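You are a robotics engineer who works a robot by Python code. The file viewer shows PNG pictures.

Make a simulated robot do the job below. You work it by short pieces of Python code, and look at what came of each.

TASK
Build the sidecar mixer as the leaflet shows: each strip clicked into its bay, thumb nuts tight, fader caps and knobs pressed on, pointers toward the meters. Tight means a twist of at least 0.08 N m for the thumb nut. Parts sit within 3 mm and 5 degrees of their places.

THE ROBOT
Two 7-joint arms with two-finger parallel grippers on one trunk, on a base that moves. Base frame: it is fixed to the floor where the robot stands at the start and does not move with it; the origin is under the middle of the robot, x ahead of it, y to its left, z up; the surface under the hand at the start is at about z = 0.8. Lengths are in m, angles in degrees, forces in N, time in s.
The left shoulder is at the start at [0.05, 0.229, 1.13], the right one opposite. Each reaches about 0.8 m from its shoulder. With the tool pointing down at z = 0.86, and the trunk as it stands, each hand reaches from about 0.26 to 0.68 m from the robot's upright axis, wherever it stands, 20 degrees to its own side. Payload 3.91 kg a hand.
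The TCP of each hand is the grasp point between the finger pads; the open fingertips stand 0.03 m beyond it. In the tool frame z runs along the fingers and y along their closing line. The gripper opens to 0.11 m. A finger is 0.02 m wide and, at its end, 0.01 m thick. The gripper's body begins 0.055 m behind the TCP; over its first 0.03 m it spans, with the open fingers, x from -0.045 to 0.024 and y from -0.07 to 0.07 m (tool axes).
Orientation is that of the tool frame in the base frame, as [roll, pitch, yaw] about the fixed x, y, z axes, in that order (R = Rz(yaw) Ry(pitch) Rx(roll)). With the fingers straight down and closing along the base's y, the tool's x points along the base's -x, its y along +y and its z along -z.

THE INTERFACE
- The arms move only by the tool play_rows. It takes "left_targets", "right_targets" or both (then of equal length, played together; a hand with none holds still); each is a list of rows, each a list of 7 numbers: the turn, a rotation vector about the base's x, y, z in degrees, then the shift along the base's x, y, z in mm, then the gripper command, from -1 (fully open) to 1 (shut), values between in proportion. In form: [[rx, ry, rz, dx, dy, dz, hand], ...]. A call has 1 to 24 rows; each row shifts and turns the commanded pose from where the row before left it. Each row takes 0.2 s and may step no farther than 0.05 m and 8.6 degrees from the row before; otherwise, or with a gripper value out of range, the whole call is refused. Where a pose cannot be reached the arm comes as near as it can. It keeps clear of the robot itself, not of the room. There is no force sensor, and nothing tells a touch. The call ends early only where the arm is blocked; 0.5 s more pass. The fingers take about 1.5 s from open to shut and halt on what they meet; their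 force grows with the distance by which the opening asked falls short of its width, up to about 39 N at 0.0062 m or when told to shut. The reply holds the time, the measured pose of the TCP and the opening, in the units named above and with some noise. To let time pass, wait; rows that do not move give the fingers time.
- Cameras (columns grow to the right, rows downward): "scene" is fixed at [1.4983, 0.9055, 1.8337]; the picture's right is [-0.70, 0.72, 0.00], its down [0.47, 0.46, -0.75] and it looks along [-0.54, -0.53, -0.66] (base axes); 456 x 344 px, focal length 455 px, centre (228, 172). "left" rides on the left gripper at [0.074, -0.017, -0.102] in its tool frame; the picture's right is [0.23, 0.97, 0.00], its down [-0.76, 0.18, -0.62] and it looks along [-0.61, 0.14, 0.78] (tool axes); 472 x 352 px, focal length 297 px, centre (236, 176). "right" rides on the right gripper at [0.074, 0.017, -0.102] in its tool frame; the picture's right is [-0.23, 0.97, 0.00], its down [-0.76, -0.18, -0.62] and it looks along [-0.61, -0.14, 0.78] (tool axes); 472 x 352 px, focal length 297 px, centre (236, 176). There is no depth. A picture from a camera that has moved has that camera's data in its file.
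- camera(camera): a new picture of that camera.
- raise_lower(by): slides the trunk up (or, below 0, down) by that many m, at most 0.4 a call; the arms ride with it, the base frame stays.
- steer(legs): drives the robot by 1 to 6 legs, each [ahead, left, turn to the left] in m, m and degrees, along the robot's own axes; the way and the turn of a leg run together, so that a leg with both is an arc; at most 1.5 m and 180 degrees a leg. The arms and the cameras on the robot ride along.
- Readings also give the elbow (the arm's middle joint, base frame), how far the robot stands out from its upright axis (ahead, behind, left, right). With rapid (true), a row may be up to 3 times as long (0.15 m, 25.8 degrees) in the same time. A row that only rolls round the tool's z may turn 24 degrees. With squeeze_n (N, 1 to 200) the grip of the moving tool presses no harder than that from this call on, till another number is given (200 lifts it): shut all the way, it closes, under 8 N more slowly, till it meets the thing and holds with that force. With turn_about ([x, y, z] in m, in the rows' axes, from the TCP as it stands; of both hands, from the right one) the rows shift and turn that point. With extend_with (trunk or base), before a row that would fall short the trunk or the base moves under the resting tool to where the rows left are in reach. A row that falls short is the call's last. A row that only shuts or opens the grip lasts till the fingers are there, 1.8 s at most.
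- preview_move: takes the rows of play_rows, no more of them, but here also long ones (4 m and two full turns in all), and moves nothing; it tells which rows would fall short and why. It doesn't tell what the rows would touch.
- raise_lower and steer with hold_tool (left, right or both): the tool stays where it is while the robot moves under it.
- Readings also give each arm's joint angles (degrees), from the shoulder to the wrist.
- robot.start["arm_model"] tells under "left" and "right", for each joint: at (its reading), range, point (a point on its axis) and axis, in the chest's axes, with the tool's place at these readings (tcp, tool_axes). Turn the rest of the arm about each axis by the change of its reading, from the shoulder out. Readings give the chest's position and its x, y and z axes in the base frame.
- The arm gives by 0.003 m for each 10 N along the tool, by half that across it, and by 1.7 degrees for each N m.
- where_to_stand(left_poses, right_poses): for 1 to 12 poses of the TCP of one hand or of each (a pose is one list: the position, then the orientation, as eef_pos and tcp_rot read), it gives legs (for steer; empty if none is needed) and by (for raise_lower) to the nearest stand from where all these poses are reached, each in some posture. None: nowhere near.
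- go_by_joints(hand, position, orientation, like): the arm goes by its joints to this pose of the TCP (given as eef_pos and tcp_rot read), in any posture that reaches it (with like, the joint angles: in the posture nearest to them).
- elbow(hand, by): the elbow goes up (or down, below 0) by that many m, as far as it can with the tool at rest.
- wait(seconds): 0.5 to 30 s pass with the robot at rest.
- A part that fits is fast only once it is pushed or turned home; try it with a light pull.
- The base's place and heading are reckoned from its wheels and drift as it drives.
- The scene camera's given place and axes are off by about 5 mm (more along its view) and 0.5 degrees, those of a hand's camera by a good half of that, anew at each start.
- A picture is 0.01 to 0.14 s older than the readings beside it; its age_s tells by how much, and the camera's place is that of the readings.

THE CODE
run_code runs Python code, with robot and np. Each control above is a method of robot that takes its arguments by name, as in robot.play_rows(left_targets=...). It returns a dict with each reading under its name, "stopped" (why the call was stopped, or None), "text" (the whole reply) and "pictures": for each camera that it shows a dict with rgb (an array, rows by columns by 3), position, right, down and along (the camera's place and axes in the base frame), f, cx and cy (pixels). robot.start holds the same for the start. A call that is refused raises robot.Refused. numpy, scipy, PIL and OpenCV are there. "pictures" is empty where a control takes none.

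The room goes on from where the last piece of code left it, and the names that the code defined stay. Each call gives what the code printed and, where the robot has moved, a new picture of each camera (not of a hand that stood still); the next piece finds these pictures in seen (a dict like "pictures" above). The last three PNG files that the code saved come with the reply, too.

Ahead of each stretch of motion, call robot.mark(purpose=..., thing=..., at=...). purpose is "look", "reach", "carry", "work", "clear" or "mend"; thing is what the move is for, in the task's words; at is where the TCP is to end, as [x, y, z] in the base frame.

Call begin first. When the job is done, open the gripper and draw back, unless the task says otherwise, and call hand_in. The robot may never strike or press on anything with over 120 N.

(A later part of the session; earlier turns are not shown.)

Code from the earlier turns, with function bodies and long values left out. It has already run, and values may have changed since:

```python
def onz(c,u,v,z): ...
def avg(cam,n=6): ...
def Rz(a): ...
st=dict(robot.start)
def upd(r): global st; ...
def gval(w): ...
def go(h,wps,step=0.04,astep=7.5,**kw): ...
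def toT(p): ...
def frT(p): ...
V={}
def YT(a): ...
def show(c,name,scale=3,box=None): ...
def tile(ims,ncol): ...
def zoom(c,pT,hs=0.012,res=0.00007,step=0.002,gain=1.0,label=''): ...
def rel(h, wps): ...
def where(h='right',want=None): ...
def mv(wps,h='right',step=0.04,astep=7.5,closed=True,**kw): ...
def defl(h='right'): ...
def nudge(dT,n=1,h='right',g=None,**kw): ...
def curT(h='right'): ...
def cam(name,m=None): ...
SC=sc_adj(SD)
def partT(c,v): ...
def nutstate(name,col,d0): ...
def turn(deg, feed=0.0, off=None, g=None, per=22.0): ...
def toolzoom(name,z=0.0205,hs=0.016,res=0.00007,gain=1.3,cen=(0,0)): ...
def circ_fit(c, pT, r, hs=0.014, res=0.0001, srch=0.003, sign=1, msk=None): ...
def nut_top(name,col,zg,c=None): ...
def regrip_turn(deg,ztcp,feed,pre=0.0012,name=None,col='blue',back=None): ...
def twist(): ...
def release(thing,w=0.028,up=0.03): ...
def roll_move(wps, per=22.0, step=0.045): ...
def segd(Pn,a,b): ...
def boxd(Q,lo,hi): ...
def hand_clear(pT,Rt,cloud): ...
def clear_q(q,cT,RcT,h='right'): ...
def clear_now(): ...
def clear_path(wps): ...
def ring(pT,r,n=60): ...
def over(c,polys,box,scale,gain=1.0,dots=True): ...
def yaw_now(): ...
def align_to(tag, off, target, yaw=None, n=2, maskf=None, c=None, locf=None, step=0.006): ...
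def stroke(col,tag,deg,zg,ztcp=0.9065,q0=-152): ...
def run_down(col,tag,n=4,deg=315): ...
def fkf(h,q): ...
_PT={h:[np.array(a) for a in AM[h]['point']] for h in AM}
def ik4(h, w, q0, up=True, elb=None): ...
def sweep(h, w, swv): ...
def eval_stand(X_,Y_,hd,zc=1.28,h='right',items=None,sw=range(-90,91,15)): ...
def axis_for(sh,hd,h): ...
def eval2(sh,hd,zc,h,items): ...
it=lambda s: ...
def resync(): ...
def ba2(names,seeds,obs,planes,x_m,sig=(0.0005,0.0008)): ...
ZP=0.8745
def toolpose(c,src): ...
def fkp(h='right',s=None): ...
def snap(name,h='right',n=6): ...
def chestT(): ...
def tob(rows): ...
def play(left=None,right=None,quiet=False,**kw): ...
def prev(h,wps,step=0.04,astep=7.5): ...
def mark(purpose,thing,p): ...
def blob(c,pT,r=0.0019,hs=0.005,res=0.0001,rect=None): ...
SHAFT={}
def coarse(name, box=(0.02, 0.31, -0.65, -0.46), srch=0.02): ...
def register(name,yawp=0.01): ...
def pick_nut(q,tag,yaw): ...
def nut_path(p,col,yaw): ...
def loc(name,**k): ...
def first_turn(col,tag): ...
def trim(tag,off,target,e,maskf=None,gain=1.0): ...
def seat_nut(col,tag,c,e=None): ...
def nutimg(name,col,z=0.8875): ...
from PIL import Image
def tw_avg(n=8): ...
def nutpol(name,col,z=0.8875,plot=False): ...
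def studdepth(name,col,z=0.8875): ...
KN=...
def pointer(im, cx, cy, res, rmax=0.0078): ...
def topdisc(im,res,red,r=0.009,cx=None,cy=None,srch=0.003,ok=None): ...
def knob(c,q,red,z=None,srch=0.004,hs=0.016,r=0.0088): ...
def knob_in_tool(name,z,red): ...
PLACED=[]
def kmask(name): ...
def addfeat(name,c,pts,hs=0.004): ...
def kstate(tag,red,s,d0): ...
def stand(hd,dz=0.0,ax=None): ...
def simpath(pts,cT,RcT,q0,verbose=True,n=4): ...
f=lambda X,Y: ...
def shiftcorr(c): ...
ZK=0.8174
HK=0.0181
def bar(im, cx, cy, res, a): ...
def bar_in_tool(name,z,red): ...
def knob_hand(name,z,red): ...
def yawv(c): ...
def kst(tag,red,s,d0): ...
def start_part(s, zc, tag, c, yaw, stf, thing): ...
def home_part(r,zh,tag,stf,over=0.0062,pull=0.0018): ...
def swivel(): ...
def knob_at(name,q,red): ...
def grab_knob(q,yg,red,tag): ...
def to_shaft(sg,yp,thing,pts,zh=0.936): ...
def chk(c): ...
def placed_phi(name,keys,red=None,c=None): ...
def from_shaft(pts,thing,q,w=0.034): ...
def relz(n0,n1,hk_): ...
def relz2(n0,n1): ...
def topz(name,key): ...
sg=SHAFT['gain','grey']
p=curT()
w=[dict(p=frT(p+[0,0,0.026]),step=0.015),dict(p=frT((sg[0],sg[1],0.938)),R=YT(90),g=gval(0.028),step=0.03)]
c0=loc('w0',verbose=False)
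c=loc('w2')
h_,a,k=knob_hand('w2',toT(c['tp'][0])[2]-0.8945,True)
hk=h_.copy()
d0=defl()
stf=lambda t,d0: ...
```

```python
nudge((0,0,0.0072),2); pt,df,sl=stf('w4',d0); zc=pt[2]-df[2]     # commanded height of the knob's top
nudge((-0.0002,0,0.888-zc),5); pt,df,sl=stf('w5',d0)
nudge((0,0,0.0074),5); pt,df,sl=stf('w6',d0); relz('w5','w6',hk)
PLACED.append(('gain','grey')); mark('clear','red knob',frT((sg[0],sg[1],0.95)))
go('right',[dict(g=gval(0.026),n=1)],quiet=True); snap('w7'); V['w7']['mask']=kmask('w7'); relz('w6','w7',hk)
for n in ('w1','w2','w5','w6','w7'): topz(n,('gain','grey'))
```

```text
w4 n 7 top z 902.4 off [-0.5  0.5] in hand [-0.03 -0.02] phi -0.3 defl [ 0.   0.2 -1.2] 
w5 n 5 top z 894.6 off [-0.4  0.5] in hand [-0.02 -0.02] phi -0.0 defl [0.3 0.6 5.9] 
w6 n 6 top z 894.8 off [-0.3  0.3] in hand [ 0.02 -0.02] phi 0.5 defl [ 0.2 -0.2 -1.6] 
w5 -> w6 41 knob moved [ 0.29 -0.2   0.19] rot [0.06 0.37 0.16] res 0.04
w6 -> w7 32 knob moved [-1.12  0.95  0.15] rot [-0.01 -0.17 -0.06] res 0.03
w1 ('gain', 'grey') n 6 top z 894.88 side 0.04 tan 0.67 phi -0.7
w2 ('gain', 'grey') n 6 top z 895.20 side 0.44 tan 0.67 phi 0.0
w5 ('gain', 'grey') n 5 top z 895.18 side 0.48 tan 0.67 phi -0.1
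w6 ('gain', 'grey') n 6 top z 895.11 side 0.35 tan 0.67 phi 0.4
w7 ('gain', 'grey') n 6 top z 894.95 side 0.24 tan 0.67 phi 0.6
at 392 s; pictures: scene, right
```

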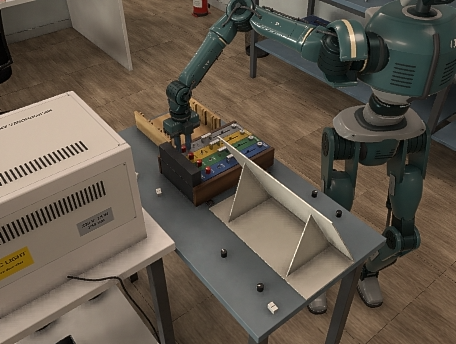

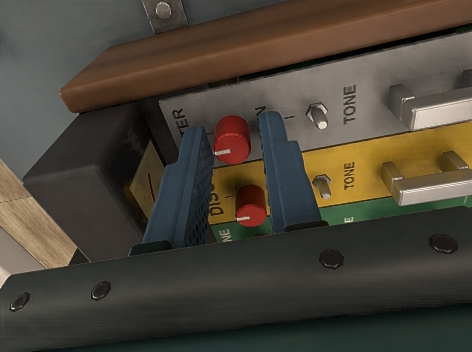

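```python
PLACED.remove(('gain','grey')); mark('mend','red knob',frT((sg[0],sg[1],0.91)))
c=loc('w7',verbose=False); e=toT(c['tp'][0])-sg; print(np.round(e*1000,1))
nudge((-e[0],-0.7*e[1],0),1); go('right',[dict(g=1.0,n=1)],quiet=True); snap('w8'); V['w8']['mask']=kmask('w8'); c=loc('w8')
h_,a,k=knob_hand('w8',toT(c['tp'][0])[2]-0.8946,True); hk=h_.copy(); print(np.round(hk*1000,2),a); d0=defl()
nudge((0,0,0.0017),3); pt,df,sl=stf('w9',d0); relz('w8','w9',hk)
```

```text
[-1.4  1.4 22.5]
w8 5 T [ 272.7 -624.9  909.8] d [-0.5  0.8 -0.6] [-0.01  0.01 -0.02] res px 0.09
[ 0.22 -0.08 15.21] -88.42549361371596
w9 n 5 top z 894.7 off [-0.   0.1] in hand [-0.04 -0.01] phi 1.1 defl [-0.1 -0.2 -1.7] 
w8 -> w9 37 knob moved [0.06 0.01 0.02] rot [-0.02  0.17  0.01] res 0.03
at 394 s; pictures: scene, right
```

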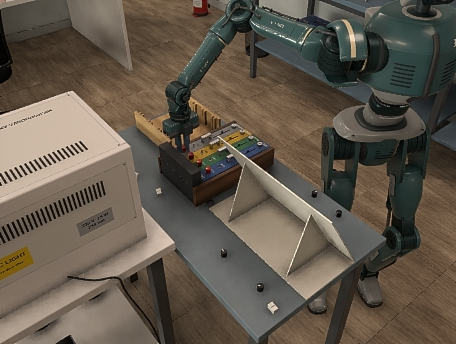

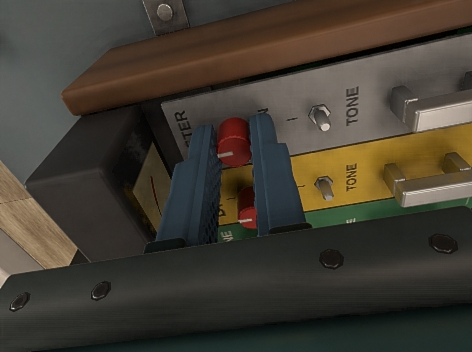

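```python
PLACED.append(('gain','grey')); mark('clear','red knob',frT((sg[0],sg[1],0.95)))
go('right',[dict(g=gval(0.026),n=1)],quiet=True); snap('w10'); V['w10']['mask']=kmask('w10'); relz('w9','w10',hk); topz('w10',('gain','grey'))
cT,RcT=chestT(); print(cT,RcT@_PT['right'][1]+cT,st['trunk travel left (down, up)'])
b1=KN['blk1']
print('blk1 -> MASTER tone')
q=simpath([(curT(),90),((0.273,-0.62,0.975),90),((0.39,-0.5,0.99),100),((0.405,-0.36,0.97),100),((*b1,0.895),95),((*b1,0.833),95),((0.405,-0.27,0.93),100),((0.405,-0.42,0.985),130),((0.33,-0.56,0.985),170),((0.23,-0.625,0.96),190),((0.23,-0.625,0.91),190)],cT,RcT,st['right_joint angles'])
for dz in (0,0.04):
    print('near ones dz',dz)
    q2=simpath([((0.23,-0.62,0.95),190),((0.17,-0.47,0.95),200),((0.135,-0.32,0.94),230),((0.08,-0.25,0.88),260),((0.0254,-0.254,0.856),267),((0.0254,-0.254,0.833),267)],cT+[0,0,dz],RcT,q)
    q2=simpath([((0.23,-0.62,0.95),190),((0.17,-0.47,0.95),190),((0.135,-0.32,0.94),190),((0.08,-0.19,0.9),180),((0.031,-0.151,0.856),172),((0.031,-0.151,0.833),172)],cT+[0,0,dz],RcT,q)
```

```text
w9 -> w10 29 knob moved [1.78 0.41 2.3 ] rot [-0.   -0.09 -0.03] res 0.04
w10 ('gain', 'grey') n 6 top z 894.85 side 0.27 tan 0.66 phi 0.7
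[-0.278  -0.2444  1.2402] [-0.0559 -0.3193  1.2402] [-0.461, 0.042]
blk1 -> MASTER tone
[ 0.275 -0.625  0.912] 90 [  75  135 -120   87  -73   51   91] e0.00 brid 3 elb [ 0.04 -0.61  1.29]
[ 0.273 -0.62   0.975] 90 [  68  141 -109   92  -71   57   92] e0.00 brid 3 elb [ 0.02 -0.61  1.32]
[ 0.39 -0.5   0.99] 100 [ 64 119 -94  83 -73  66  98] e0.00 brid 21 elb [ 0.12 -0.57  1.3 ]
[ 0.405 -0.36   0.97 ] 100 [ 62 105 -86  87 -81  68 120] e0.00 body 42 wris 69 brid 25 elb [ 0.18 -0.52  1.27]
[ 0.4   -0.246  0.895] 95 [ 60  87 -88  82 -88  63 139] e0.00 body 51 fore 49 elb [ 0.23 -0.45  1.22]
[ 0.4   -0.246  0.833] 95 [ 55  80 -91  74 -86  54 137] e0.00 fore 16 elb [ 0.23 -0.42  1.2 ]
[ 0.405 -0.27   0.93 ] 100 [ 62  92 -85  84 -87  67 131] e0.00 body 61 fore 29 elb [ 0.21 -0.47  1.24]
[ 0.405 -0.42   0.985] 130 [ 64 112 -89  85 -78  68  80] e0.00 body 49 moto 68 brid 36 elb [ 0.15 -0.54  1.28]
[ 0.33  -0.56   0.985] 170 [  71  132 -102   90  -76   65   23] e0.00 moto 54 wris 65 brid 27 elb [ 0.06 -0.6   1.3 ]
[ 0.23  -0.625  0.96 ] 190 [  71  147 -113   99  -76   55   -7] e0.00 brid 21 elb [-0.02 -0.62  1.32]
[ 0.23  -0.625  0.91 ] 190 [  76  143 -121   95  -79   50   -6] e0.00 brid 69 elb [-0.   -0.62  1.29]
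near ones dz 0
[ 0.23 -0.62  0.95] 190 [  71  146 -114   99  -77   54   -6] e0.00  elb [-0.02 -0.62  1.31]
[ 0.17 -0.47  0.95] 200 [  63  145 -112  131  -97   48   24] e0.00 body 59 cam 17 wris 65 fing 32 elb [-0.   -0.61  1.34]
[ 0.135 -0.32   0.94 ] 230 [  70  120 -110  144 -115   61   37] e0.49 body 36 cam 1 wris 59 fing 13 elb [ 0.11 -0.58  1.28]
[ 0.08 -0.25  0.88] 260 [  82   90 -134  144 -137   62   45] e0.72 body 35 cam 34 fing 17 elb [ 0.22 -0.47  1.22]
[ 0.025 -0.254  0.856] 267 [  80   71 -147  144 -152   60   64] e0.57 body 63 fing 42 elb [ 0.25 -0.38  1.2 ]
[ 0.025 -0.254  0.833] 267 [  76   68 -146  141 -156   59   69] e0.11 fing 67 elb [ 0.25 -0.36  1.19]
[ 0.23 -0.62  0.95] 190 [  71  146 -114   99  -77   54   -6] e0.00  elb [-0.02 -0.62  1.31]
[ 0.17 -0.47  0.95] 190 [  64  145 -112  131  -97   48   33] e0.00 body 52 cam 34 wris 65 fing 26 elb [-0.   -0.61  1.34]
[ 0.135 -0.32   0.94 ] 190 [  75  121 -113  144 -115   63   76] e0.49 body 58 cam 7 wris 59 fing 25 elb [ 0.11 -0.58  1.27]
[ 0.08 -0.19  0.9 ] 180 [  87   78 -129  141 -125   66  130] e0.81 body 68 cam 18 fing 39 elb [ 0.24 -0.41  1.22]
[ 0.031 -0.151  0.856] 172 [  76   58 -125  135 -132   65  156] e0.00 cam 55 elb [ 0.25 -0.3   1.18]
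[ 0.031 -0.151  0.833] 172 [  73   56 -126  131 -135   63  157] e0.00 cam 59 uppe 66 elb [ 0.25 -0.3   1.17]
near ones dz 0.04
[ 0.23 -0.62  0.95] 190 [  75  143 -121   96  -80   50   -5] e0.00  elb [-0.   -0.62  1.33]
[ 0.17 -0.47  0.95] 200 [  71  141 -120  128 -105   47   27] e0.00 body 59 cam 17 wris 65 fing 32 elb [ 0.01 -0.62  1.35]
[ 0.135 -0.32   0.94 ] 230 [  77  116 -124  141 -125   58   42] e0.00 body 37 cam 1 wris 59 fing 13 elb [ 0.13 -0.57  1.3 ]
[ 0.08 -0.25  0.88] 260 [  73   83 -133  137 -143   56   52] e0.00 body 43 cam 43 fing 22 elb [ 0.23 -0.44  1.25]
[ 0.025 -0.254  0.856] 267 [  63   70 -134  138 -157   60   65] e0.00 body 64 fing 43 elb [ 0.24 -0.38  1.21]
[ 0.025 -0.254  0.833] 267 [  60   67 -134  134 -159   57   67] e0.00 fing 67 elb [ 0.24 -0.37  1.2 ]
[ 0.23 -0.62  0.95] 190 [  75  143 -121   96  -80   50   -5] e0.00  elb [-0.   -0.62  1.33]
[ 0.17 -0.47  0.95] 190 [  71  142 -120  128 -106   48   37] e0.00 body 52 cam 34 wris 65 fing 26 elb [ 0.01 -0.62  1.35]
[ 0.135 -0.32   0.94 ] 190 [  85  119 -129  141 -125   62   79] e0.00 body 58 cam 7 wris 59 fing 25 elb [ 0.11 -0.58  1.28]
[ 0.08 -0.19  0.9 ] 180 [  83   72 -133  136 -132   60  135] e0.00 cam 27 fing 45 elb [ 0.25 -0.38  1.25]
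[ 0.031 -0.151  0.856] 172 [  71   54 -127  128 -137   61  158] e0.00 cam 55 elb [ 0.24 -0.29  1.21]
[ 0.031 -0.151  0.833] 172 [  68   52 -127  125 -139   58  159] e0.00 cam 59 elb [ 0.24 -0.28  1.19]
at 395 s; pictures: scene, right
```

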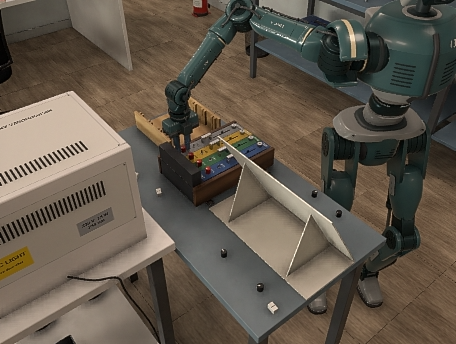

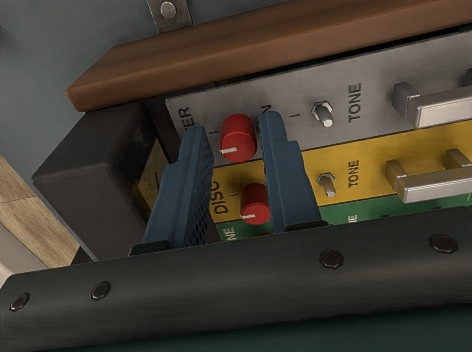

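```python
q=np.r_[KN['blk1'],ZK]; yg=92
w=from_shaft([((0.278,-0.62,0.978),90),((0.39,-0.51,0.99),92),((0.415,-0.36,0.975),92),((0.405,-0.26,0.935),92),((q[0],q[1],0.895),yg)],'black knob',q)
mv(w); clear_now(); print(swivel())
cT,RcT=chestT(); simpath([(curT(),yg),((q[0],q[1],0.833),yg)],cT,RcT,st['right_joint angles'])
snap('x0h'); p,a,o=knob_at('x0h',q,False); show(V['x0h'],'a.png',2)
```

```text
[ 0.275 -0.625  0.912] 90.0 [  75  135 -120   87  -73   51   91] e0.00 brid 3 elb [ 0.04 -0.61  1.29]
[ 0.275 -0.625  0.94 ] 90.0 [  71  138 -115   89  -72   54   91] e0.00 brid 3 elb [ 0.03 -0.61  1.3 ]
[ 0.278 -0.62   0.978] 90.0 [  67  140 -108   91  -71   58   92] e0.00 brid 2 elb [ 0.02 -0.61  1.32]
[ 0.39 -0.51  0.99] 92.0 [ 63 120 -94  81 -72  65 104] e0.00 brid 23 elb [ 0.12 -0.57  1.3 ]
[ 0.415 -0.36   0.975] 92.0 [ 62 104 -84  84 -81  69 126] e0.00 body 50 brid 28 elb [ 0.18 -0.52  1.27]
[ 0.405 -0.26   0.935] 92.0 [ 61  91 -83  84 -87  68 140] e0.00 body 58 elb [ 0.22 -0.47  1.24]
[ 0.4   -0.246  0.895] 92.0 [ 59  87 -86  82 -88  63 142] e0.00 body 64 fore 49 elb [ 0.23 -0.45  1.22]
T mm [ 398.3 -244.5  894.3] yaw 91.97 tiltY 0.11 tiltX -0.13 open 33.8 q [ 57  86 -85  82 -88  62 142] t 398.2 err [-1.3  1.  -0.7] 
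clear mm {'body': 76, 'motor': 109, 'cam': 81, 'wrist': 69, 'fing': 94, 'fore': 49, 'upper': 123, 'bridge': 124} elbow [ 0.227 -0.447  1.224]
69.42455787794877
[ 0.398 -0.244  0.894] 92 [ 57  86 -85  82 -88  62 142] e0.00 wris 68 fore 49 elb [ 0.23 -0.45  1.22]
[ 0.4   -0.246  0.833] 92 [ 52  80 -88  74 -86  54 140] e0.00 wris 69 fore 16 elb [ 0.23 -0.42  1.2 ]
x0h knob [ 400.  -245.4  817.4] circle diff [ 0.5 -0.7] inl 0.72 phi -94.3 -94.2
at 398 s; pictures: scene, right, a.png
```

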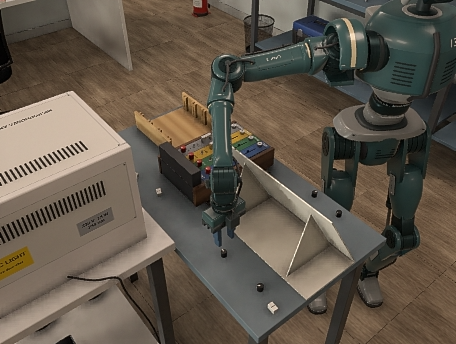

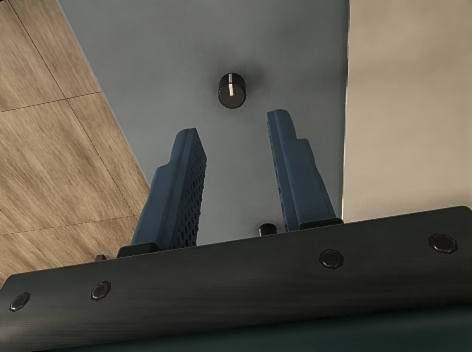

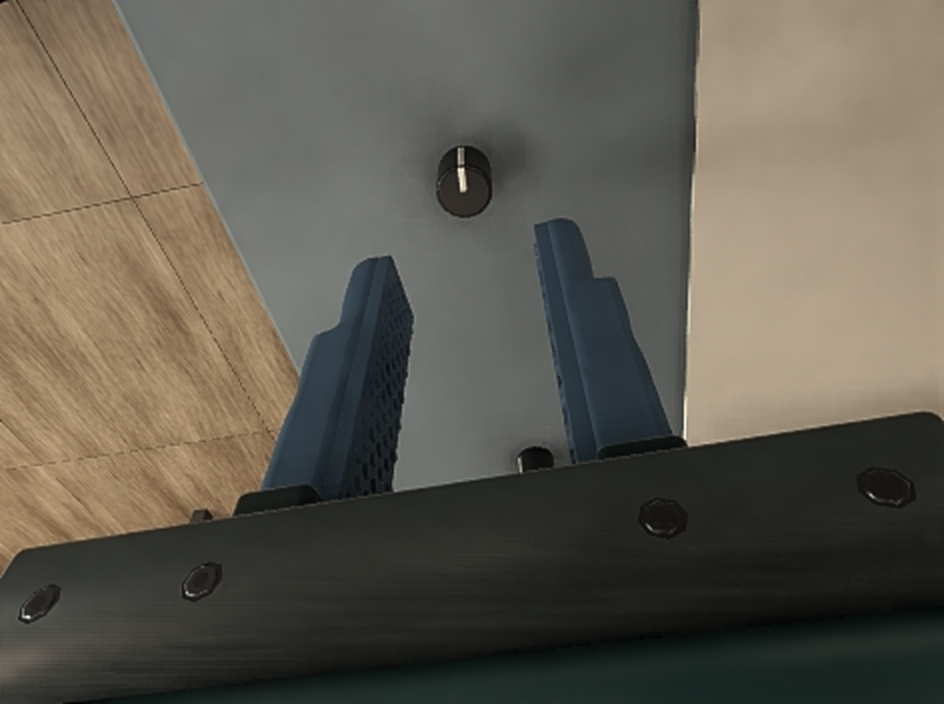

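```python
r=upd(robot.elbow(hand='right',by=0.025)); resync(); where(); print(swivel())
cT,RcT=chestT(); qq=simpath([(curT(),yg),((q[0],q[1],0.833),yg)],cT,RcT,st['right_joint angles'])
if clear_q(qq,cT,RcT)[0]['fore']>22:
    hk,psi=grab_knob(p,yg,False,'x0'); clear_now()
```

```text
T mm [ 398.9 -244.9  895.8] yaw 91.99 tiltY 0.08 tiltX -0.17 open 33.8 q [  94   85 -126   81  -84   59  142] t 400.4 
64.49508260714975
[ 0.399 -0.245  0.896] 92 [  95   85 -126   82  -84   59  142] e0.00 wris 69 fore 54 elb [ 0.23 -0.44  1.24]
[ 0.4   -0.246  0.833] 92 [  84   77 -129   74  -76   46  138] e0.00 wris 69 fore 27 elb [ 0.24 -0.4   1.23]
T mm [ 400.6 -245.4  833.8] yaw 92.00 tiltY -0.15 tiltX 0.14 open 33.8 q [  82   78 -125   74  -78   48  139] t 401.8 err [0.6 0.  0.8] 
in hand [-0.82 -0.13 16.52] circle [-0.44  0.19 16.52] psi 173.3 171.8 open 0.0169 z 0.8338 0.834
clear mm {'body': 75, 'motor': 118, 'cam': 80, 'wrist': 77, 'fing': 85, 'fore': 25, 'upper': 112, 'bridge': 109} elbow [ 0.241 -0.409  1.22 ]
at 403 s; pictures: scene, right, cmp2.png
```

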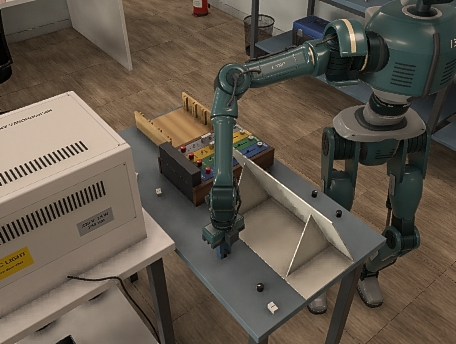

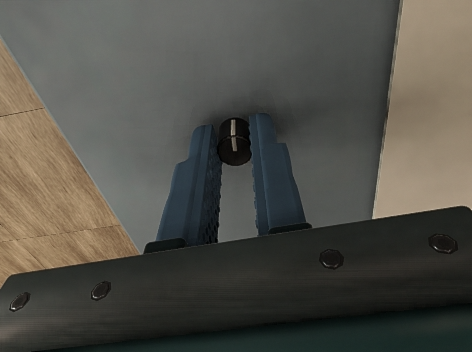

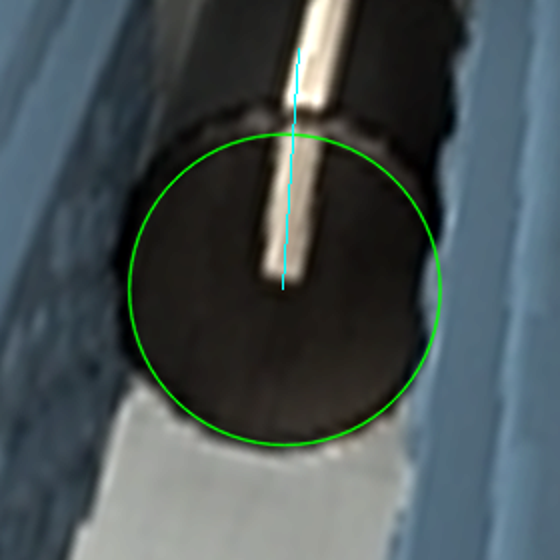

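```python
hk=np.array([-0.0006,0.0,0.0163]); sg=SHAFT['tone','grey']; yp=186.8
w=to_shaft(sg,yp,'black knob',[((0.41,-0.27,0.93),95),((0.412,-0.42,0.985),125),((0.335,-0.555,0.987),165),((0.245,-0.618,0.972),183)])
if prev('right',rel('right',w)):
    mv(w,rapid=True); clear_now()
    snap('x1'); V['x1']['mask']=kmask('x1'); c=loc('x1',prior=0.002); print(np.round((partT(c,hk)-sg)*1000,1)); e_=chk(c)
    h_,a2,k=knob_hand('x1',hk[2],False); print(np.round(h_*1000,2),a2,k['psi1'])
```

```text
[ 0.4   -0.246  0.834] 91.9 [  82   79 -125   74  -78   48  139] e0.00 fore 25 elb [ 0.24 -0.41  1.22]
[ 0.401 -0.246  0.864] 91.9 [  86   82 -123   78  -82   54  140] e0.00 fore 28 elb [ 0.24 -0.43  1.23]
[ 0.41 -0.27  0.93] 95.0 [  94   91 -117   83  -87   67  135] e0.00 body 66 fore 47 elb [ 0.22 -0.47  1.23]
[ 0.412 -0.42   0.985] 125.0 [  95  112 -105   83  -91   80   86] e0.00 body 55 brid 40 elb [ 0.15 -0.55  1.23]
[ 0.335 -0.555  0.987] 165.0 [  92  134 -102   90  -91   80   30] e0.00 moto 58 brid 28 elb [ 0.04 -0.61  1.23]
[ 0.245 -0.618  0.972] 183.0 [  75  147 -109   98  -80   62    2] e0.00 brid 25 elb [-0.02 -0.62  1.3 ]
[ 0.229 -0.625  0.958] 186.8 [  71  147 -113   98  -77   55   -4] e0.00 brid 64 elb [-0.02 -0.62  1.32]
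[ 0.23  -0.625  0.936] 186.8 [  73  145 -117   97  -78   53   -3] e0.00  elb [-0.01 -0.62  1.3 ]
18 every row is in reach
T mm [ 230.4 -626.1  933.6] yaw -173.06 tiltY 0.57 tiltX 0.01 open 16.9 q [  71  143 -118   96  -76   51   -4] t 406.6 err [ 0.4 -1.1 -2.4] 
clear mm {'body': 142, 'motor': 184, 'cam': 200, 'wrist': 169, 'fing': 167, 'fore': 188, 'upper': 333, 'bridge': 73} elbow [-0.003 -0.618  1.311]
x1 17 T [ 229.8 -625.6  933.6] d [-0.5  0.5  0. ] [-0.02  0.01 -0.08] res px 0.09
[-0.9 -0.7 29.1]
   ('tone', 'green') [0.08 0.01]   ('tone', 'yellow') [ 0.08 -0.03]
[-0.64  0.06 16.3 ] 173.3938764397849 173.06181392163433
at 407 s; pictures: scene, right
```

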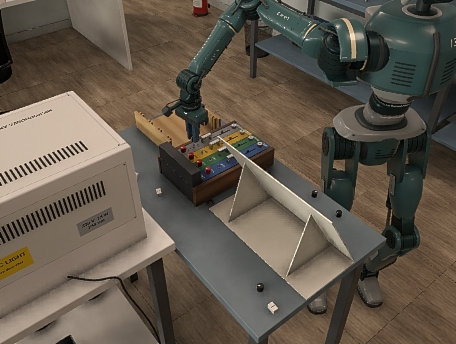

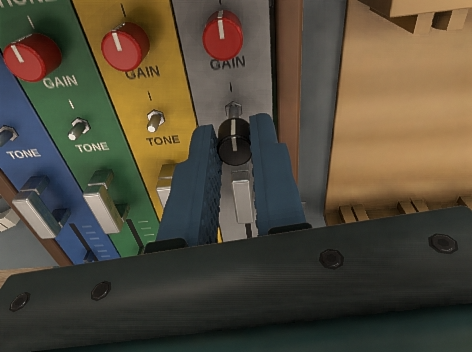

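```python
def home_part(r,zh,tag,stf,over=0.0063,pull=0.0015):
    pt,df,d0=r; zc=pt[2]-df[2]/2
    nudge((0,0,zh-over-zc),4); pt,df,sl=stf(tag+'c',d0); z1=pt[2]
    if abs(z1-zh)>0.001 or np.abs(sl).max()>0.0006: return False
    nudge((0,0,z1+pull-(zh-over)),5); pt,df,sl=stf(tag+'d',d0); print('  rise %.2f'%((pt[2]-z1)*1000))
    return pt[2]-z1<0.0006
def finish(key,tag,thing,w=0.026):
    s=SHAFT[key]; mark('clear',thing,frT((s[0],s[1],0.95))); c0=loc(tag+'d',verbose=False); PLACED.append(key)
    go('right',[dict(g=gval(w),n=1)],quiet=True); snap(tag+'o'); V[tag+'o']['mask']=kmask(tag+'o'); c1=loc(tag+'o',verbose=False)
    print('  hand sprang',np.round((partT(c1,hk)-partT(c0,hk))*1000,2))
    if key[0]!='lever': topz(tag+'o',key); placed_phi(tag+'o',[key],c=c1)
hk=np.array([-0.00062,0.0,0.0163]); stf=lambda t,d0: kst(t,False,sg,d0)
r=start_part(sg,0.8882+HK,'x2',c,yp,stf,'black knob'); ok=False
if r: ok=home_part(r,0.8946,'x2',stf); print(ok)
if ok: finish(('tone','grey'),'x2','black knob')
```

```text
x2a n 14 err mm [-0.38  0.91  1.85] T mm [ 230.5 -624.4  926.5] yaw -173.10 tiltY -0.18 tiltX -0.02 open 16.9 q [  68  142 -120   96  -72   46   -5] t 407.4 
  trim 14 [0.4  0.25 1.59]
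x2b n 10 top z 902.6 off [-0.3 -0.2] in hand [0.04 0.08] phi 0.4 defl [-0.6 -0.2  0. ] 
x2c n 10 top z 894.9 off [-0.2 -0. ] in hand [0.04 0.06] phi -0.0 defl [-0.3  0.   5.7] 
x2d n 10 top z 895.2 off [-0.2  0.1] in hand [0.09 0.06] phi -0.2 defl [-1.1 -0.  -2.1] 
  rise 0.31
True
  hand sprang [-0.06 -0.08  0.14]
x2o ('tone', 'grey') n 10 top z 895.27 side 0.08 tan 0.67 phi -0.8
x2o ('tone', 'grey') phi -0.8 (centre-based 0.9, -1.4) bar end [0.57 0.14]
at 412 s; pictures: scene, right
```

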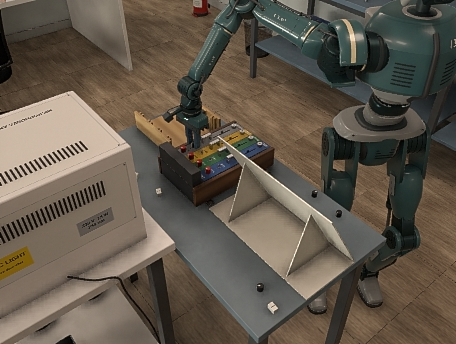

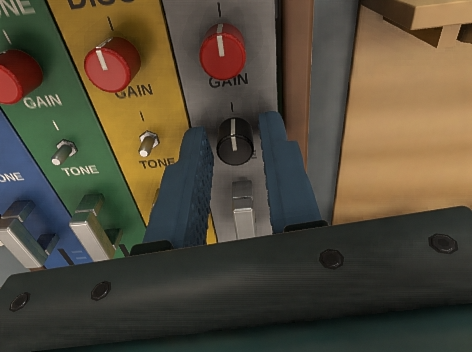

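```python
for n in ('x2c','x2d','x2o'): topz(n,('tone','grey'))
relz('x2c','x2d',hk); relz('x2d','x2o',hk); print(np.round((defl()-r[2])*1000,1))
sc=avg('scene'); sc=dict(SC,rgb=sc['rgb']) if isinstance(sc,dict) else dict(SC,rgb=sc)
ims=[zoom(sc,(*KN['blk2'],ZK),hs=0.025,res=0.0001,step=0.005,gain=1.5),zoom(sc,(*KN['cap3'],0.813),hs=0.025,res=0.0001,step=0.005,gain=1.0),zoom(cam('t0g'),(*KN['blk2'],ZK),hs=0.025,res=0.0001,step=0.005,gain=1.5),zoom(cam('x0h'),(*KN['blk2'],0.803),hs=0.025,res=0.0001,step=0.005,gain=1.5)]
Image.fromarray(tile(ims,2)).save('cmp2.png')
```

```text
x2c ('tone', 'grey') n 10 top z 895.15 side 0.07 tan 0.66 phi -0.3
x2d ('tone', 'grey') n 10 top z 895.30 side 0.05 tan 0.67 phi -0.6
x2o ('tone', 'grey') n 10 top z 895.27 side 0.08 tan 0.67 phi -0.8
x2c -> x2d 57 knob moved [0.16 0.06 0.33] rot [0.1  0.13 0.25] res 0.08
x2d -> x2o 60 knob moved [-0.08 -0.03 -0.14] rot [ 0.1   0.07 -0.47] res 0.09
[-1.2 -0.4 -1.9]
at 412 s; pictures: cmp2.png
```

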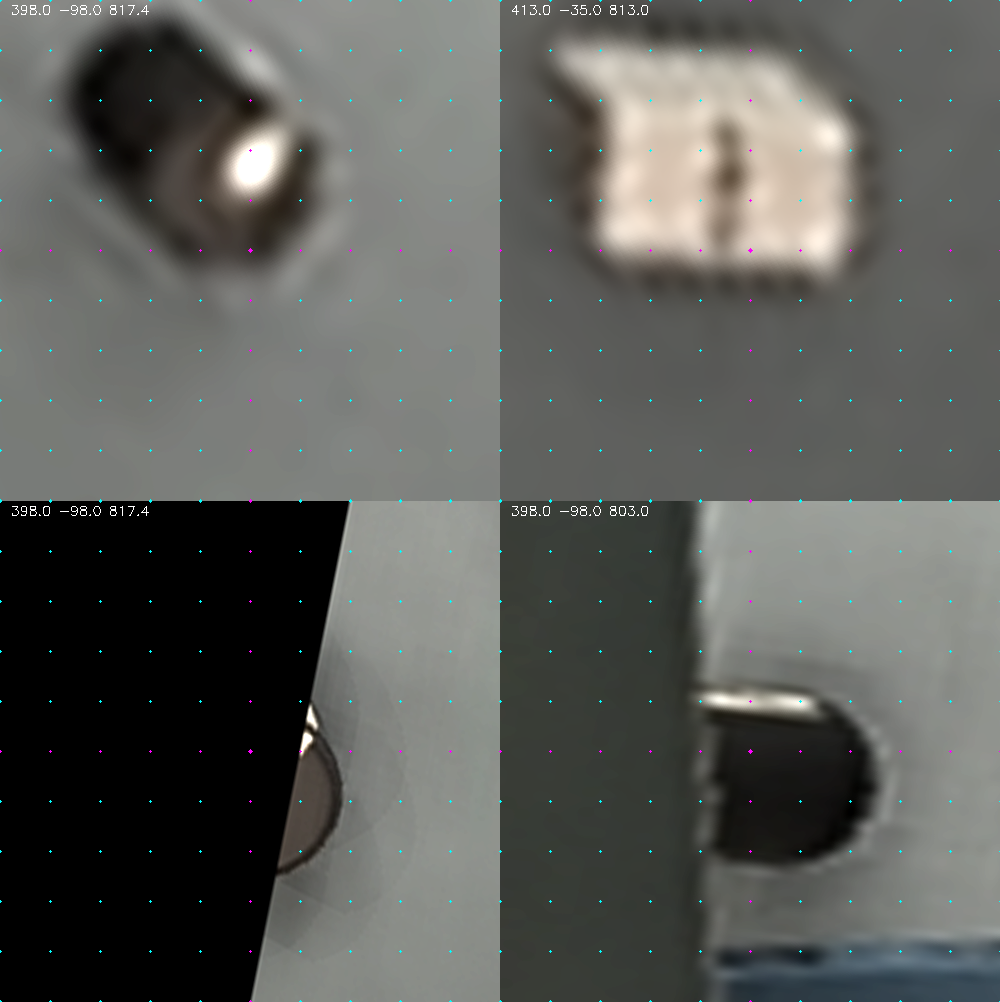

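```python
def retest(key,tag,stf,thing,pull=0.0014,w=0.026):
    PLACED.remove(key); s=SHAFT[key]; mark('work',thing,frT(curT()))
    go('right',[dict(g=1.0,n=1)],quiet=True); d0=defl(); p0,_,_=stf(tag+'c',d0)
    nudge((0,0,pull),3); p1,df,_=stf(tag+'d',d0); print('  rise %.2f'%((p1[2]-p0[2])*1000))
    if p1[2]-p0[2]<0.0005: finish(key,tag,thing,w); return True
    return False
ok=retest(('tone','grey'),'x3',stf,'black knob'); print(ok)
```

```text
x3c n 10 top z 895.3 off [-0.1  0.1] in hand [0.24 0.08] phi -0.0 defl [0. 0. 0.] 
x3d n 10 top z 895.3 off [-0.1  0.1] in hand [0.23 0.07] phi -0.2 defl [ 0.1  0.1 -1.4] 
  rise -0.04
  hand sprang [ 0.3  -0.06  2.29]
x3o ('tone', 'grey') n 10 top z 895.12 side 0.12 tan 0.66 phi -1.2
x3o ('tone', 'grey') phi -1.2 (centre-based 1.0, -1.5) bar end [0.68 0.16]
True
at 413 s; pictures: scene
```

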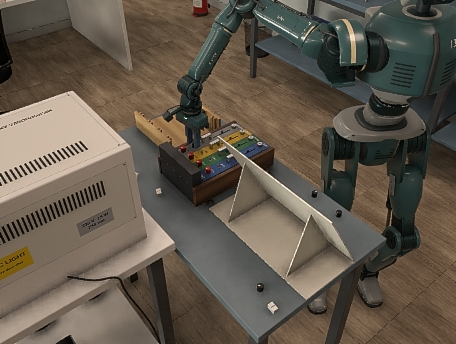

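```python
KN['blk2']=(0.394,-0.0985); KN['cap3']=(0.411,-0.035); KN['blk0']=(0.0254,-0.2535); KN['blk4']=(0.031,-0.151)
cT,RcT=chestT(); ax0=cT[:2].copy(); print(cT)
def shof(ax,hd): return np.array(ax)+(Rz(hd)@_PT['right'][1])[:2]
for ax,hd,zc in [(ax0,59,1.24),((-0.278,-0.16),59,1.24),((-0.278,-0.16),68,1.24),((-0.278,-0.16),68,1.275),((-0.278,-0.12),62,1.26)]:
    eval2(shof(ax,hd),hd,zc,'right',[(k,KN[k]) for k in ('blk2','cap3')]+[('toneD',(0.23,-0.579,0.91)),('toneD hi',(0.25,-0.579,0.975))])
for hd in (25,32):
    c1,R1=stand(hd); print('heading',hd,'shoulder',R1@_PT['right'][1]+c1)
    q0=np.array([90,100,-115,100,-95,70,0.])
    q2=simpath([((0.23,-0.6,0.95),190),((0.13,-0.47,0.95),200),((0.10,-0.35,0.94),230),((0.05,-0.27,0.89),260),((*KN['blk0'],0.833),267),((0.05,-0.27,0.89),260),((0.10,-0.35,0.94),210),((0.125,-0.47,0.955),140),((0.22,-0.50,0.955),103),((0.23,-0.487,0.91),100)],c1,R1,q0)
    q2=simpath([((0.23,-0.49,0.95),100),((0.125,-0.47,0.955),130),((0.10,-0.35,0.94),160),((0.06,-0.2,0.90),180),((*KN['blk4'],0.833),185),((0.06,-0.2,0.90),185),((0.10,-0.35,0.94),185),((0.125,-0.5,0.955),190),((0.23,-0.533,0.95),193),((0.23,-0.533,0.91),193)],c1,R1,q2)
```

```text
[-0.2782 -0.2441  1.2414]
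right axis [-0.278 -0.244] hd 59 zc 1.24
  blk2     45:26(88,53,138) 60:19(77,58,116) 75:7(63,59,91) 90:-11(49,58,65) 110:-32(35,52,37) 130:-35(29,43,14) 150:-34(27,33,3)
  cap3     45:16(80,40,132) 60:11(74,43,114) 75:2(68,44,95) 90:-10(61,44,76) 110:-27(52,41,51) 130:-36(47,36,29) 150:-33(44,30,9)
  toneD    30:139(52,132,119) 45:139(66,138,119) 60:139(79,144,118)
  toneD hi  30:157(42,137,108) 45:157(57,141,108) 60:157(71,144,106)
right axis [-0.278 -0.16 ] hd 59 zc 1.24
  blk2     45:30(94,66,144) 60:21(75,71,114) 75:6(47,72,75) 90:-15(25,67,42) 110:-33(13,57,15) 130:-33(11,46,2) 150:-34(14,34,17)
  cap3     45:33(87,55,137) 60:25(76,59,114) 75:11(61,61,88) 90:-7(47,59,63) 110:-35(34,53,34) 130:-32(28,44,12) 150:-34(27,34,5)
  toneD    30:139(60,134,127) 45:139(71,140,124) 60:139(82,145,119)
  toneD hi  30:157(50,137,117) 45:157(62,141,113) 60:157(74,145,109)
right axis [-0.278 -0.16 ] hd 68 zc 1.24
  blk2     60:23(37,85,75) 150:-33(1,34,35)
  cap3     45:40(91,70,141) 60:31(68,75,106) 75:15(37,74,63) 90:-6(17,69,32) 110:-32(9,58,7) 130:-33(9,48,8) 150:-34(13,37,22)
  toneD    30:139(67,143,135)
  toneD hi  30:157(58,145,127)
right axis [-0.278 -0.16 ] hd 68 zc 1.275
  blk2     45:34(79,79,131) 60:25(28,80,69) 150:-34(2,33,33)
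  cap3     45:40(76,68,128) 60:32(56,71,96) 75:19(34,69,62) 90:1(20,65,36) 110:-27(11,55,11) 130:-33(11,46,6) 150:-32(14,36,21)
  toneD    30:139(73,141,140)
  toneD hi  30:157(63,142,131)
right axis [-0.278 -0.12 ] hd 62 zc 1.26
  blk2     45:31(90,75,141) 60:21(51,80,91) 75:6(11,76,39) 150:-34(4,34,29)
  cap3     45:39(83,65,134) 60:29(66,69,105) 75:15(44,69,72) 90:-4(27,65,43) 110:-34(16,56,17) 130:-34(14,46,1) 150:-32(16,35,17)
  toneD    30:139(70,135,137) 45:139(79,141,130)
  toneD hi  30:157(60,137,127) 45:157(70,142,121)
heading 25 shoulder [-0.1366 -0.4317  1.2414]
[ 0.23 -0.6   0.95] 190 [  93   98 -111  102  -94   72   19] e0.00 brid 69 elb [-0.03 -0.72  1.23]
[ 0.13 -0.47  0.95] 200 [  91   95 -114  131 -106   73   44] e0.00 cam 42 fing 59 elb [-0.01 -0.72  1.23]
[ 0.1  -0.35  0.94] 230 [  88   69 -114  134 -110   72   44] e0.00 body 69 cam 34 fing 47 elb [ 0.1  -0.63  1.23]
[ 0.05 -0.27  0.89] 260 [  81   46 -117  130 -118   69   36] e0.00 fing 53 elb [ 0.16 -0.53  1.19]
[ 0.025 -0.254  0.833] 267 [  73   38 -121  123 -127   66   36] e0.00 fing 61 elb [ 0.16 -0.49  1.16]
[ 0.05 -0.27  0.89] 260 [  81   46 -117  130 -118   69   36] e0.00 fing 61 elb [ 0.16 -0.53  1.19]
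[ 0.1  -0.35  0.94] 210 [  86   69 -112  134 -110   73   63] e0.00 cam 50 fing 56 elb [ 0.1  -0.64  1.22]
[ 0.125 -0.47   0.955] 140 [  87   96 -110  133 -105   74  104] e0.00 body 64 cam 46 fing 49 elb [-0.02 -0.72  1.24]
[ 0.22  -0.5    0.955] 103 [  90   89 -108  112  -97   73  126] e0.00 body 29 moto 37 wris 56 fing 36 brid 56 elb [ 0.02 -0.7   1.24]
[ 0.23  -0.487  0.91 ] 100 [  85   83 -111  107  -99   65  131] e0.00 body 39 moto 19 wris 30 fing 56 fore 61 brid 42 elb [ 0.04 -0.68  1.23]
[ 0.23 -0.49  0.95] 100 [  89   86 -108  110  -97   72  130] e0.00 body 38 moto 23 wris 42 fing 55 brid 47 elb [ 0.03 -0.69  1.23]
[ 0.125 -0.47   0.955] 130 [  87   96 -110  133 -105   73  114] e0.00 body 25 moto 39 wris 52 fing 34 elb [-0.02 -0.72  1.24]
[ 0.1  -0.35  0.94] 160 [  85   69 -111  134 -110   73  113] e0.00 body 63 cam 59 fing 42 elb [ 0.1  -0.64  1.22]
[ 0.06 -0.2   0.9 ] 180 [  78   34 -109  120 -112   74  116] e0.00 cam 60 fing 68 elb [ 0.17 -0.47  1.18]
[ 0.031 -0.151  0.833] 185 [  71   21 -112  107 -118   70  115] e0.00 cam 56 elb [ 0.15 -0.4   1.14]
[ 0.06 -0.2   0.9 ] 185 [  79   34 -109  120 -111   73  111] e0.00 cam 58 elb [ 0.17 -0.46  1.18]
[ 0.1  -0.35  0.94] 185 [  87   69 -113  134 -110   73   88] e0.00 cam 51 elb [ 0.1  -0.63  1.23]
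[ 0.125 -0.5    0.955] 190 [  89  102 -111  132 -105   73   47] e0.00 cam 46 fing 66 elb [-0.05 -0.73  1.24]
[ 0.23  -0.533  0.95 ] 193 [  91   91 -110  107  -96   72   29] e0.00 body 49 fing 60 brid 67 elb [ 0.   -0.71  1.23]
[ 0.23  -0.533  0.91 ] 193 [  87   88 -113  104  -97   64   30] e0.00 body 47 brid 62 elb [ 0.02 -0.7   1.23]
heading 32 shoulder [-0.1148 -0.4128  1.2414]
[ 0.23 -0.6   0.95] 190 [  92  110 -110  104  -95   72   17] e0.00 brid 69 elb [-0.03 -0.71  1.23]
[ 0.13 -0.47  0.95] 200 [  89  108 -114  135 -108   73   41] e0.00 cam 42 fing 59 elb [-0.02 -0.71  1.23]
[ 0.1  -0.35  0.94] 230 [  87   81 -116  139 -113   72   44] e0.00 body 69 cam 34 fing 47 elb [ 0.1  -0.63  1.23]
[ 0.05 -0.27  0.89] 260 [  79   55 -119  135 -123   69   40] e0.00 fing 53 elb [ 0.17 -0.52  1.2 ]
[ 0.025 -0.254  0.833] 267 [  71   45 -122  128 -131   66   41] e0.00 fing 61 elb [ 0.18 -0.48  1.16]
[ 0.05 -0.27  0.89] 260 [  79   55 -119  135 -123   69   40] e0.00 fing 61 elb [ 0.17 -0.52  1.2 ]
[ 0.1  -0.35  0.94] 210 [  85   81 -113  139 -113   73   64] e0.00 cam 50 fing 56 elb [ 0.1  -0.63  1.23]
[ 0.125 -0.47   0.955] 140 [  87  109 -111  136 -107   73  101] e0.00 body 64 cam 46 fing 49 elb [-0.03 -0.71  1.24]
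[ 0.22  -0.5    0.955] 103 [  91  102 -110  116  -99   73  124] e0.00 body 29 moto 37 wris 56 fing 36 brid 56 elb [ 0.01 -0.7   1.23]
[ 0.23  -0.487  0.91 ] 100 [  88   95 -115  111 -100   64  130] e0.00 body 39 moto 19 wris 30 fing 56 fore 61 brid 42 elb [ 0.04 -0.68  1.23]
[ 0.23 -0.49  0.95] 100 [  91   99 -110  114  -98   72  128] e0.00 body 38 moto 23 wris 42 fing 55 brid 47 elb [ 0.03 -0.69  1.23]
[ 0.125 -0.47   0.955] 130 [  87  109 -111  136 -107   73  111] e0.00 body 25 moto 39 wris 52 fing 34 elb [-0.03 -0.71  1.24]
[ 0.1  -0.35  0.94] 160 [  85   81 -114  139 -113   73  114] e0.00 body 63 cam 59 fing 42 elb [ 0.1  -0.63  1.23]
[ 0.06 -0.2   0.9 ] 180 [  79   42 -111  126 -114   73  121] e0.00 cam 60 fing 68 elb [ 0.19 -0.45  1.19]
[ 0.031 -0.151  0.833] 185 [  71   29 -113  113 -120   69  121] e0.00 cam 56 elb [ 0.18 -0.39  1.14]
[ 0.06 -0.2   0.9 ] 185 [  79   42 -112  126 -114   72  116] e0.00 cam 58 elb [ 0.19 -0.45  1.19]
[ 0.1  -0.35  0.94] 185 [  87   81 -115  139 -113   72   89] e0.00 cam 51 elb [ 0.1  -0.63  1.23]
[ 0.125 -0.5    0.955] 190 [  85  115 -110  135 -106   72   44] e0.00 cam 46 fing 66 elb [-0.06 -0.72  1.24]
[ 0.23  -0.533  0.95 ] 193 [  88  104 -108  111  -97   72   27] e0.00 body 49 fing 60 brid 67 elb [ 0.   -0.7   1.24]
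[ 0.23  -0.533  0.91 ] 193 [  86  100 -113  108  -98   64   28] e0.00 body 47 brid 62 elb [ 0.02 -0.69  1.24]
at 413 s; pictures: none, as the robot has not moved
```

```python
q=np.r_[KN['blk2'],ZK]; yg=137
w=from_shaft([((0.245,-0.618,0.972),185),((0.34,-0.555,0.987),170),((0.415,-0.40,0.985),152),((0.412,-0.19,0.955),140),((q[0],q[1],0.895),yg)],'black knob',q)
if prev('right',rel('right',w)):
    mv(w); clear_now(); print(swivel())
    cT,RcT=chestT(); simpath([(curT(),yg),((q[0],q[1],0.833),yg)],cT,RcT,st['right_joint angles'])
    snap('z0h'); p,a,o=knob_at('z0h',q,False); show(V['z0h'],'a.png',2)
```

```text
[ 0.232 -0.625  0.914] -173.2 [  65  138 -123   95  -68   41   -7] e0.00  elb [ 0.03 -0.61  1.32]
[ 0.231 -0.625  0.942] -173.2 [  62  141 -118   97  -67   44   -7] e0.00  elb [ 0.02 -0.6   1.34]
[ 0.245 -0.618  0.972] -175.0 [  59  142 -112   98  -65   48   -5] e0.00 brid 60 elb [ 0.02 -0.6   1.36]
[ 0.34  -0.555  0.987] -190.0 [ 52 128 -99  88 -61  54  18] e0.00 brid 25 elb [ 0.09 -0.57  1.35]
[ 0.415 -0.4    0.985] -208.0 [ 42 109 -75  83 -70  62  58] e0.00 moto 58 wris 68 brid 28 elb [ 0.17 -0.52  1.31]
[ 0.412 -0.19   0.955] -220.0 [ 50  81 -61  79 -94  79  97] e0.00 body 65 elb [ 0.23 -0.42  1.21]
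[ 0.394 -0.098  0.895] -223.0 [  53   63  -64   69 -102   77  105] e0.00 body 65 moto 68 wris 64 fing 67 fore 26 uppe 51 elb [ 0.24 -0.35  1.15]
19 every row is in reach
T mm [394.2 -98.6 893.3] yaw 137.33 tiltY -0.04 tiltX -0.25 open 33.7 q [  44   61  -50   69 -109   82  104] t 417.7 err [ 0.2 -0.1 -1.7] 
clear mm {'body': 74, 'motor': 67, 'cam': 108, 'wrist': 64, 'fing': 67, 'fore': 12, 'upper': 37, 'bridge': 284} elbow [ 0.233 -0.347  1.132]
100.7777797057021
[ 0.394 -0.099  0.893] 137 [  44   61  -49   69 -109   82  104] e0.00 moto 67 wris 64 fing 67 fore 13 uppe 37 elb [ 0.23 -0.35  1.13]
[ 0.394 -0.098  0.833] 137 [  41   56  -51   61 -110   75  101] e0.00 body 60 moto 49 wris 64 fing 54 fore -25 uppe 27 elb [ 0.22 -0.33  1.11]
z0h knob [395.3 -96.7 817.4] circle diff [ 0.1 -0.4] inl 0.94 phi -38.5 -38.7
at 418 s; pictures: scene, right, a.png
```

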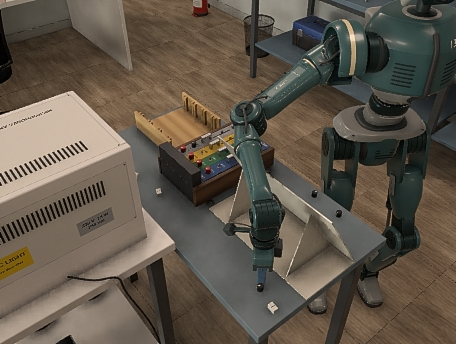

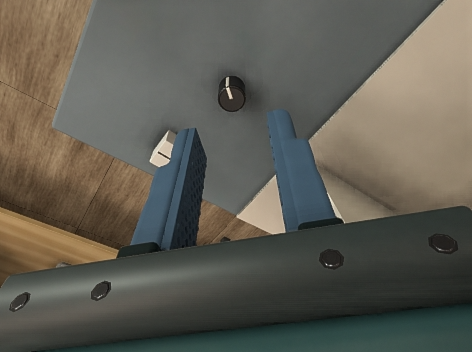

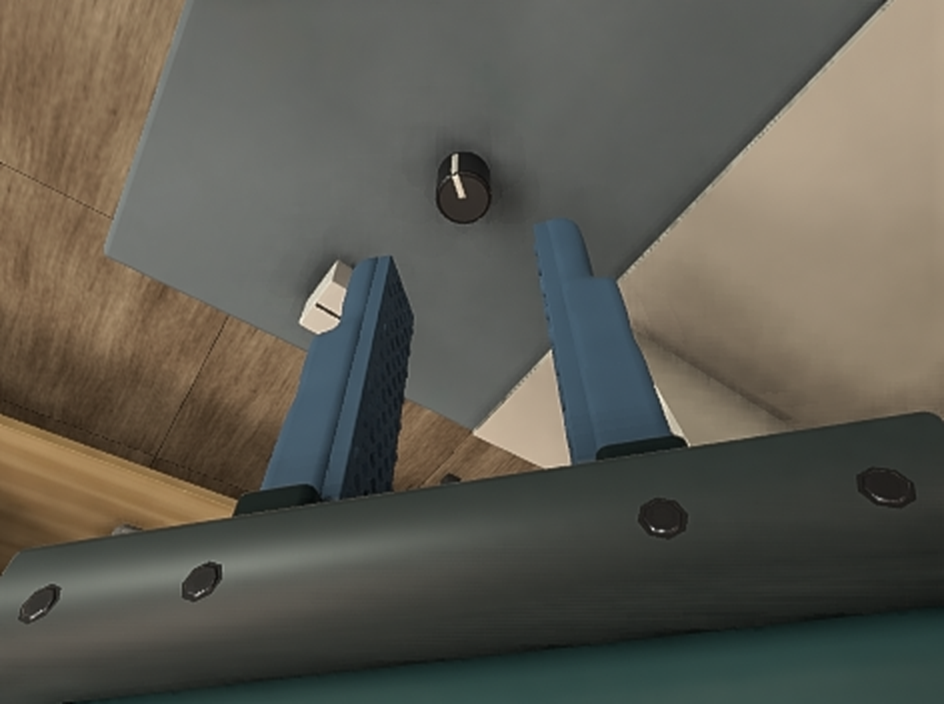

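```python
c=cam('z0h'); print('leaflet corner',toT(onz(c,237,216,0.803)),'edge',toT(onz(c,430,14,0.803)),'table corner',toT(onz(c,53,126,0.7993)))
r=upd(robot.elbow(hand='right',by=0.115)); resync(); where(); print(swivel()); clear_now()
cT,RcT=chestT(); qq=simpath([(curT(),yg),((p[0],p[1],0.833),yg)],cT,RcT,st['right_joint angles'])
```

```text
leaflet corner [ 0.326  -0.0006  0.803 ] edge [ 0.3269 -0.1982  0.803 ] table corner [0.4884 0.     0.7993]
T mm [394.4 -98.9 893.7] yaw 137.10 tiltY -0.14 tiltX -0.09 open 33.7 q [  94   60 -131   68  -72   56  104] t 420.1 
56.507639835212615
clear mm {'body': 74, 'motor': 68, 'cam': 108, 'wrist': 64, 'fing': 68, 'fore': 57, 'upper': 133, 'bridge': 284} elbow [ 0.255 -0.31   1.245]
[ 0.394 -0.099  0.894] 137 [  94   61 -131   69  -72   56  104] e0.00 moto 68 wris 65 fing 67 fore 57 elb [ 0.25 -0.31  1.24]
[ 0.395 -0.097  0.833] 137 [  83   55 -129   59  -67   50  100] e0.00 body 60 moto 50 wris 65 fing 54 fore 23 elb [ 0.25 -0.28  1.21]
at 420 s; pictures: scene
```

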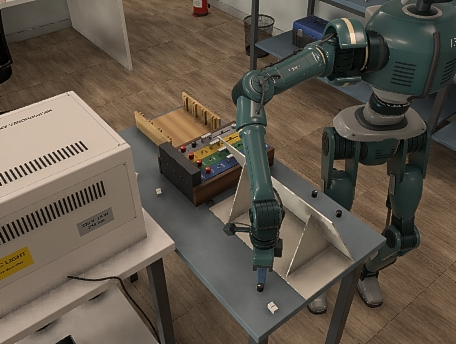

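```python
hk,psi=grab_knob(p,yg,False,'z0'); clear_now()
sg=SHAFT['tone','yellow']; yp=float(np.mean([(-psi)%360,(yaw_now()-a)%360])); print('yp',yp)
w=to_shaft(sg,yp,'black knob',[((0.403,-0.115,0.925),139),((0.415,-0.25,0.975),145),((0.412,-0.42,0.987),155),((0.335,-0.545,0.987),168),((0.245,-0.576,0.972),174)])
print(prev('right',rel('right',w)))
```

```text
T mm [393.7 -95.6 833.5] yaw 136.97 tiltY -0.19 tiltX -0.02 open 33.7 q [  79   56 -122   60  -73   52  102] t 421.6 err [-1.6  1.1  0.5] 
in hand [ 1.91 -0.09 16.08] circle [ 2.36 -0.5  16.08] psi -175.6 -176.0 open 0.017 z 0.8335 0.8335
clear mm {'body': 57, 'motor': 47, 'cam': 120, 'wrist': 67, 'fing': 51, 'fore': 19, 'upper': 92, 'bridge': 280} elbow [ 0.248 -0.292  1.201]
yp 175.5071023137424
[ 0.394 -0.096  0.833] 137.0 [  79   56 -121   59  -72   53  101] e0.00 body 58 moto 49 wris 69 fing 52 fore 19 elb [ 0.25 -0.29  1.2 ]
[ 0.395 -0.096  0.863] 137.0 [  84   59 -122   63  -74   56  103] e0.00 body 60 moto 51 wris 65 fing 53 fore 24 elb [ 0.25 -0.3   1.22]
[ 0.403 -0.115  0.925] 139.0 [  93   66 -122   71  -78   64  101] e0.00 body 68 moto 66 wris 67 fing 67 fore 46 elb [ 0.25 -0.34  1.24]
[ 0.415 -0.25   0.975] 145.0 [ 103   90 -118   83  -88   75   86] e0.00 body 65 elb [ 0.22 -0.46  1.24]
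[ 0.412 -0.42   0.987] 155.0 [ 103  112 -109   82  -94   82   55] e0.00 brid 42 elb [ 0.15 -0.55  1.22]
[ 0.335 -0.545  0.987] 168.0 [  98  134 -103   90  -96   83   29] e0.00 body 66 moto 56 wris 67 brid 29 elb [ 0.04 -0.61  1.21]
[ 0.245 -0.576  0.972] 174.0 [  81  147 -107  104  -88   67   21] e0.00 body 69 brid 24 elb [-0.03 -0.63  1.28]
[ 0.229 -0.579  0.958] 175.5 [  75  147 -111  106  -85   59   19] e0.00 brid 62 elb [-0.02 -0.62  1.3 ]
[ 0.23  -0.579  0.936] 175.5 [  77  145 -115  104  -87   56   19] e0.00  elb [-0.02 -0.62  1.29]
22 every row is in reach
True
at 422 s; pictures: scene, right, cmp2.png
```

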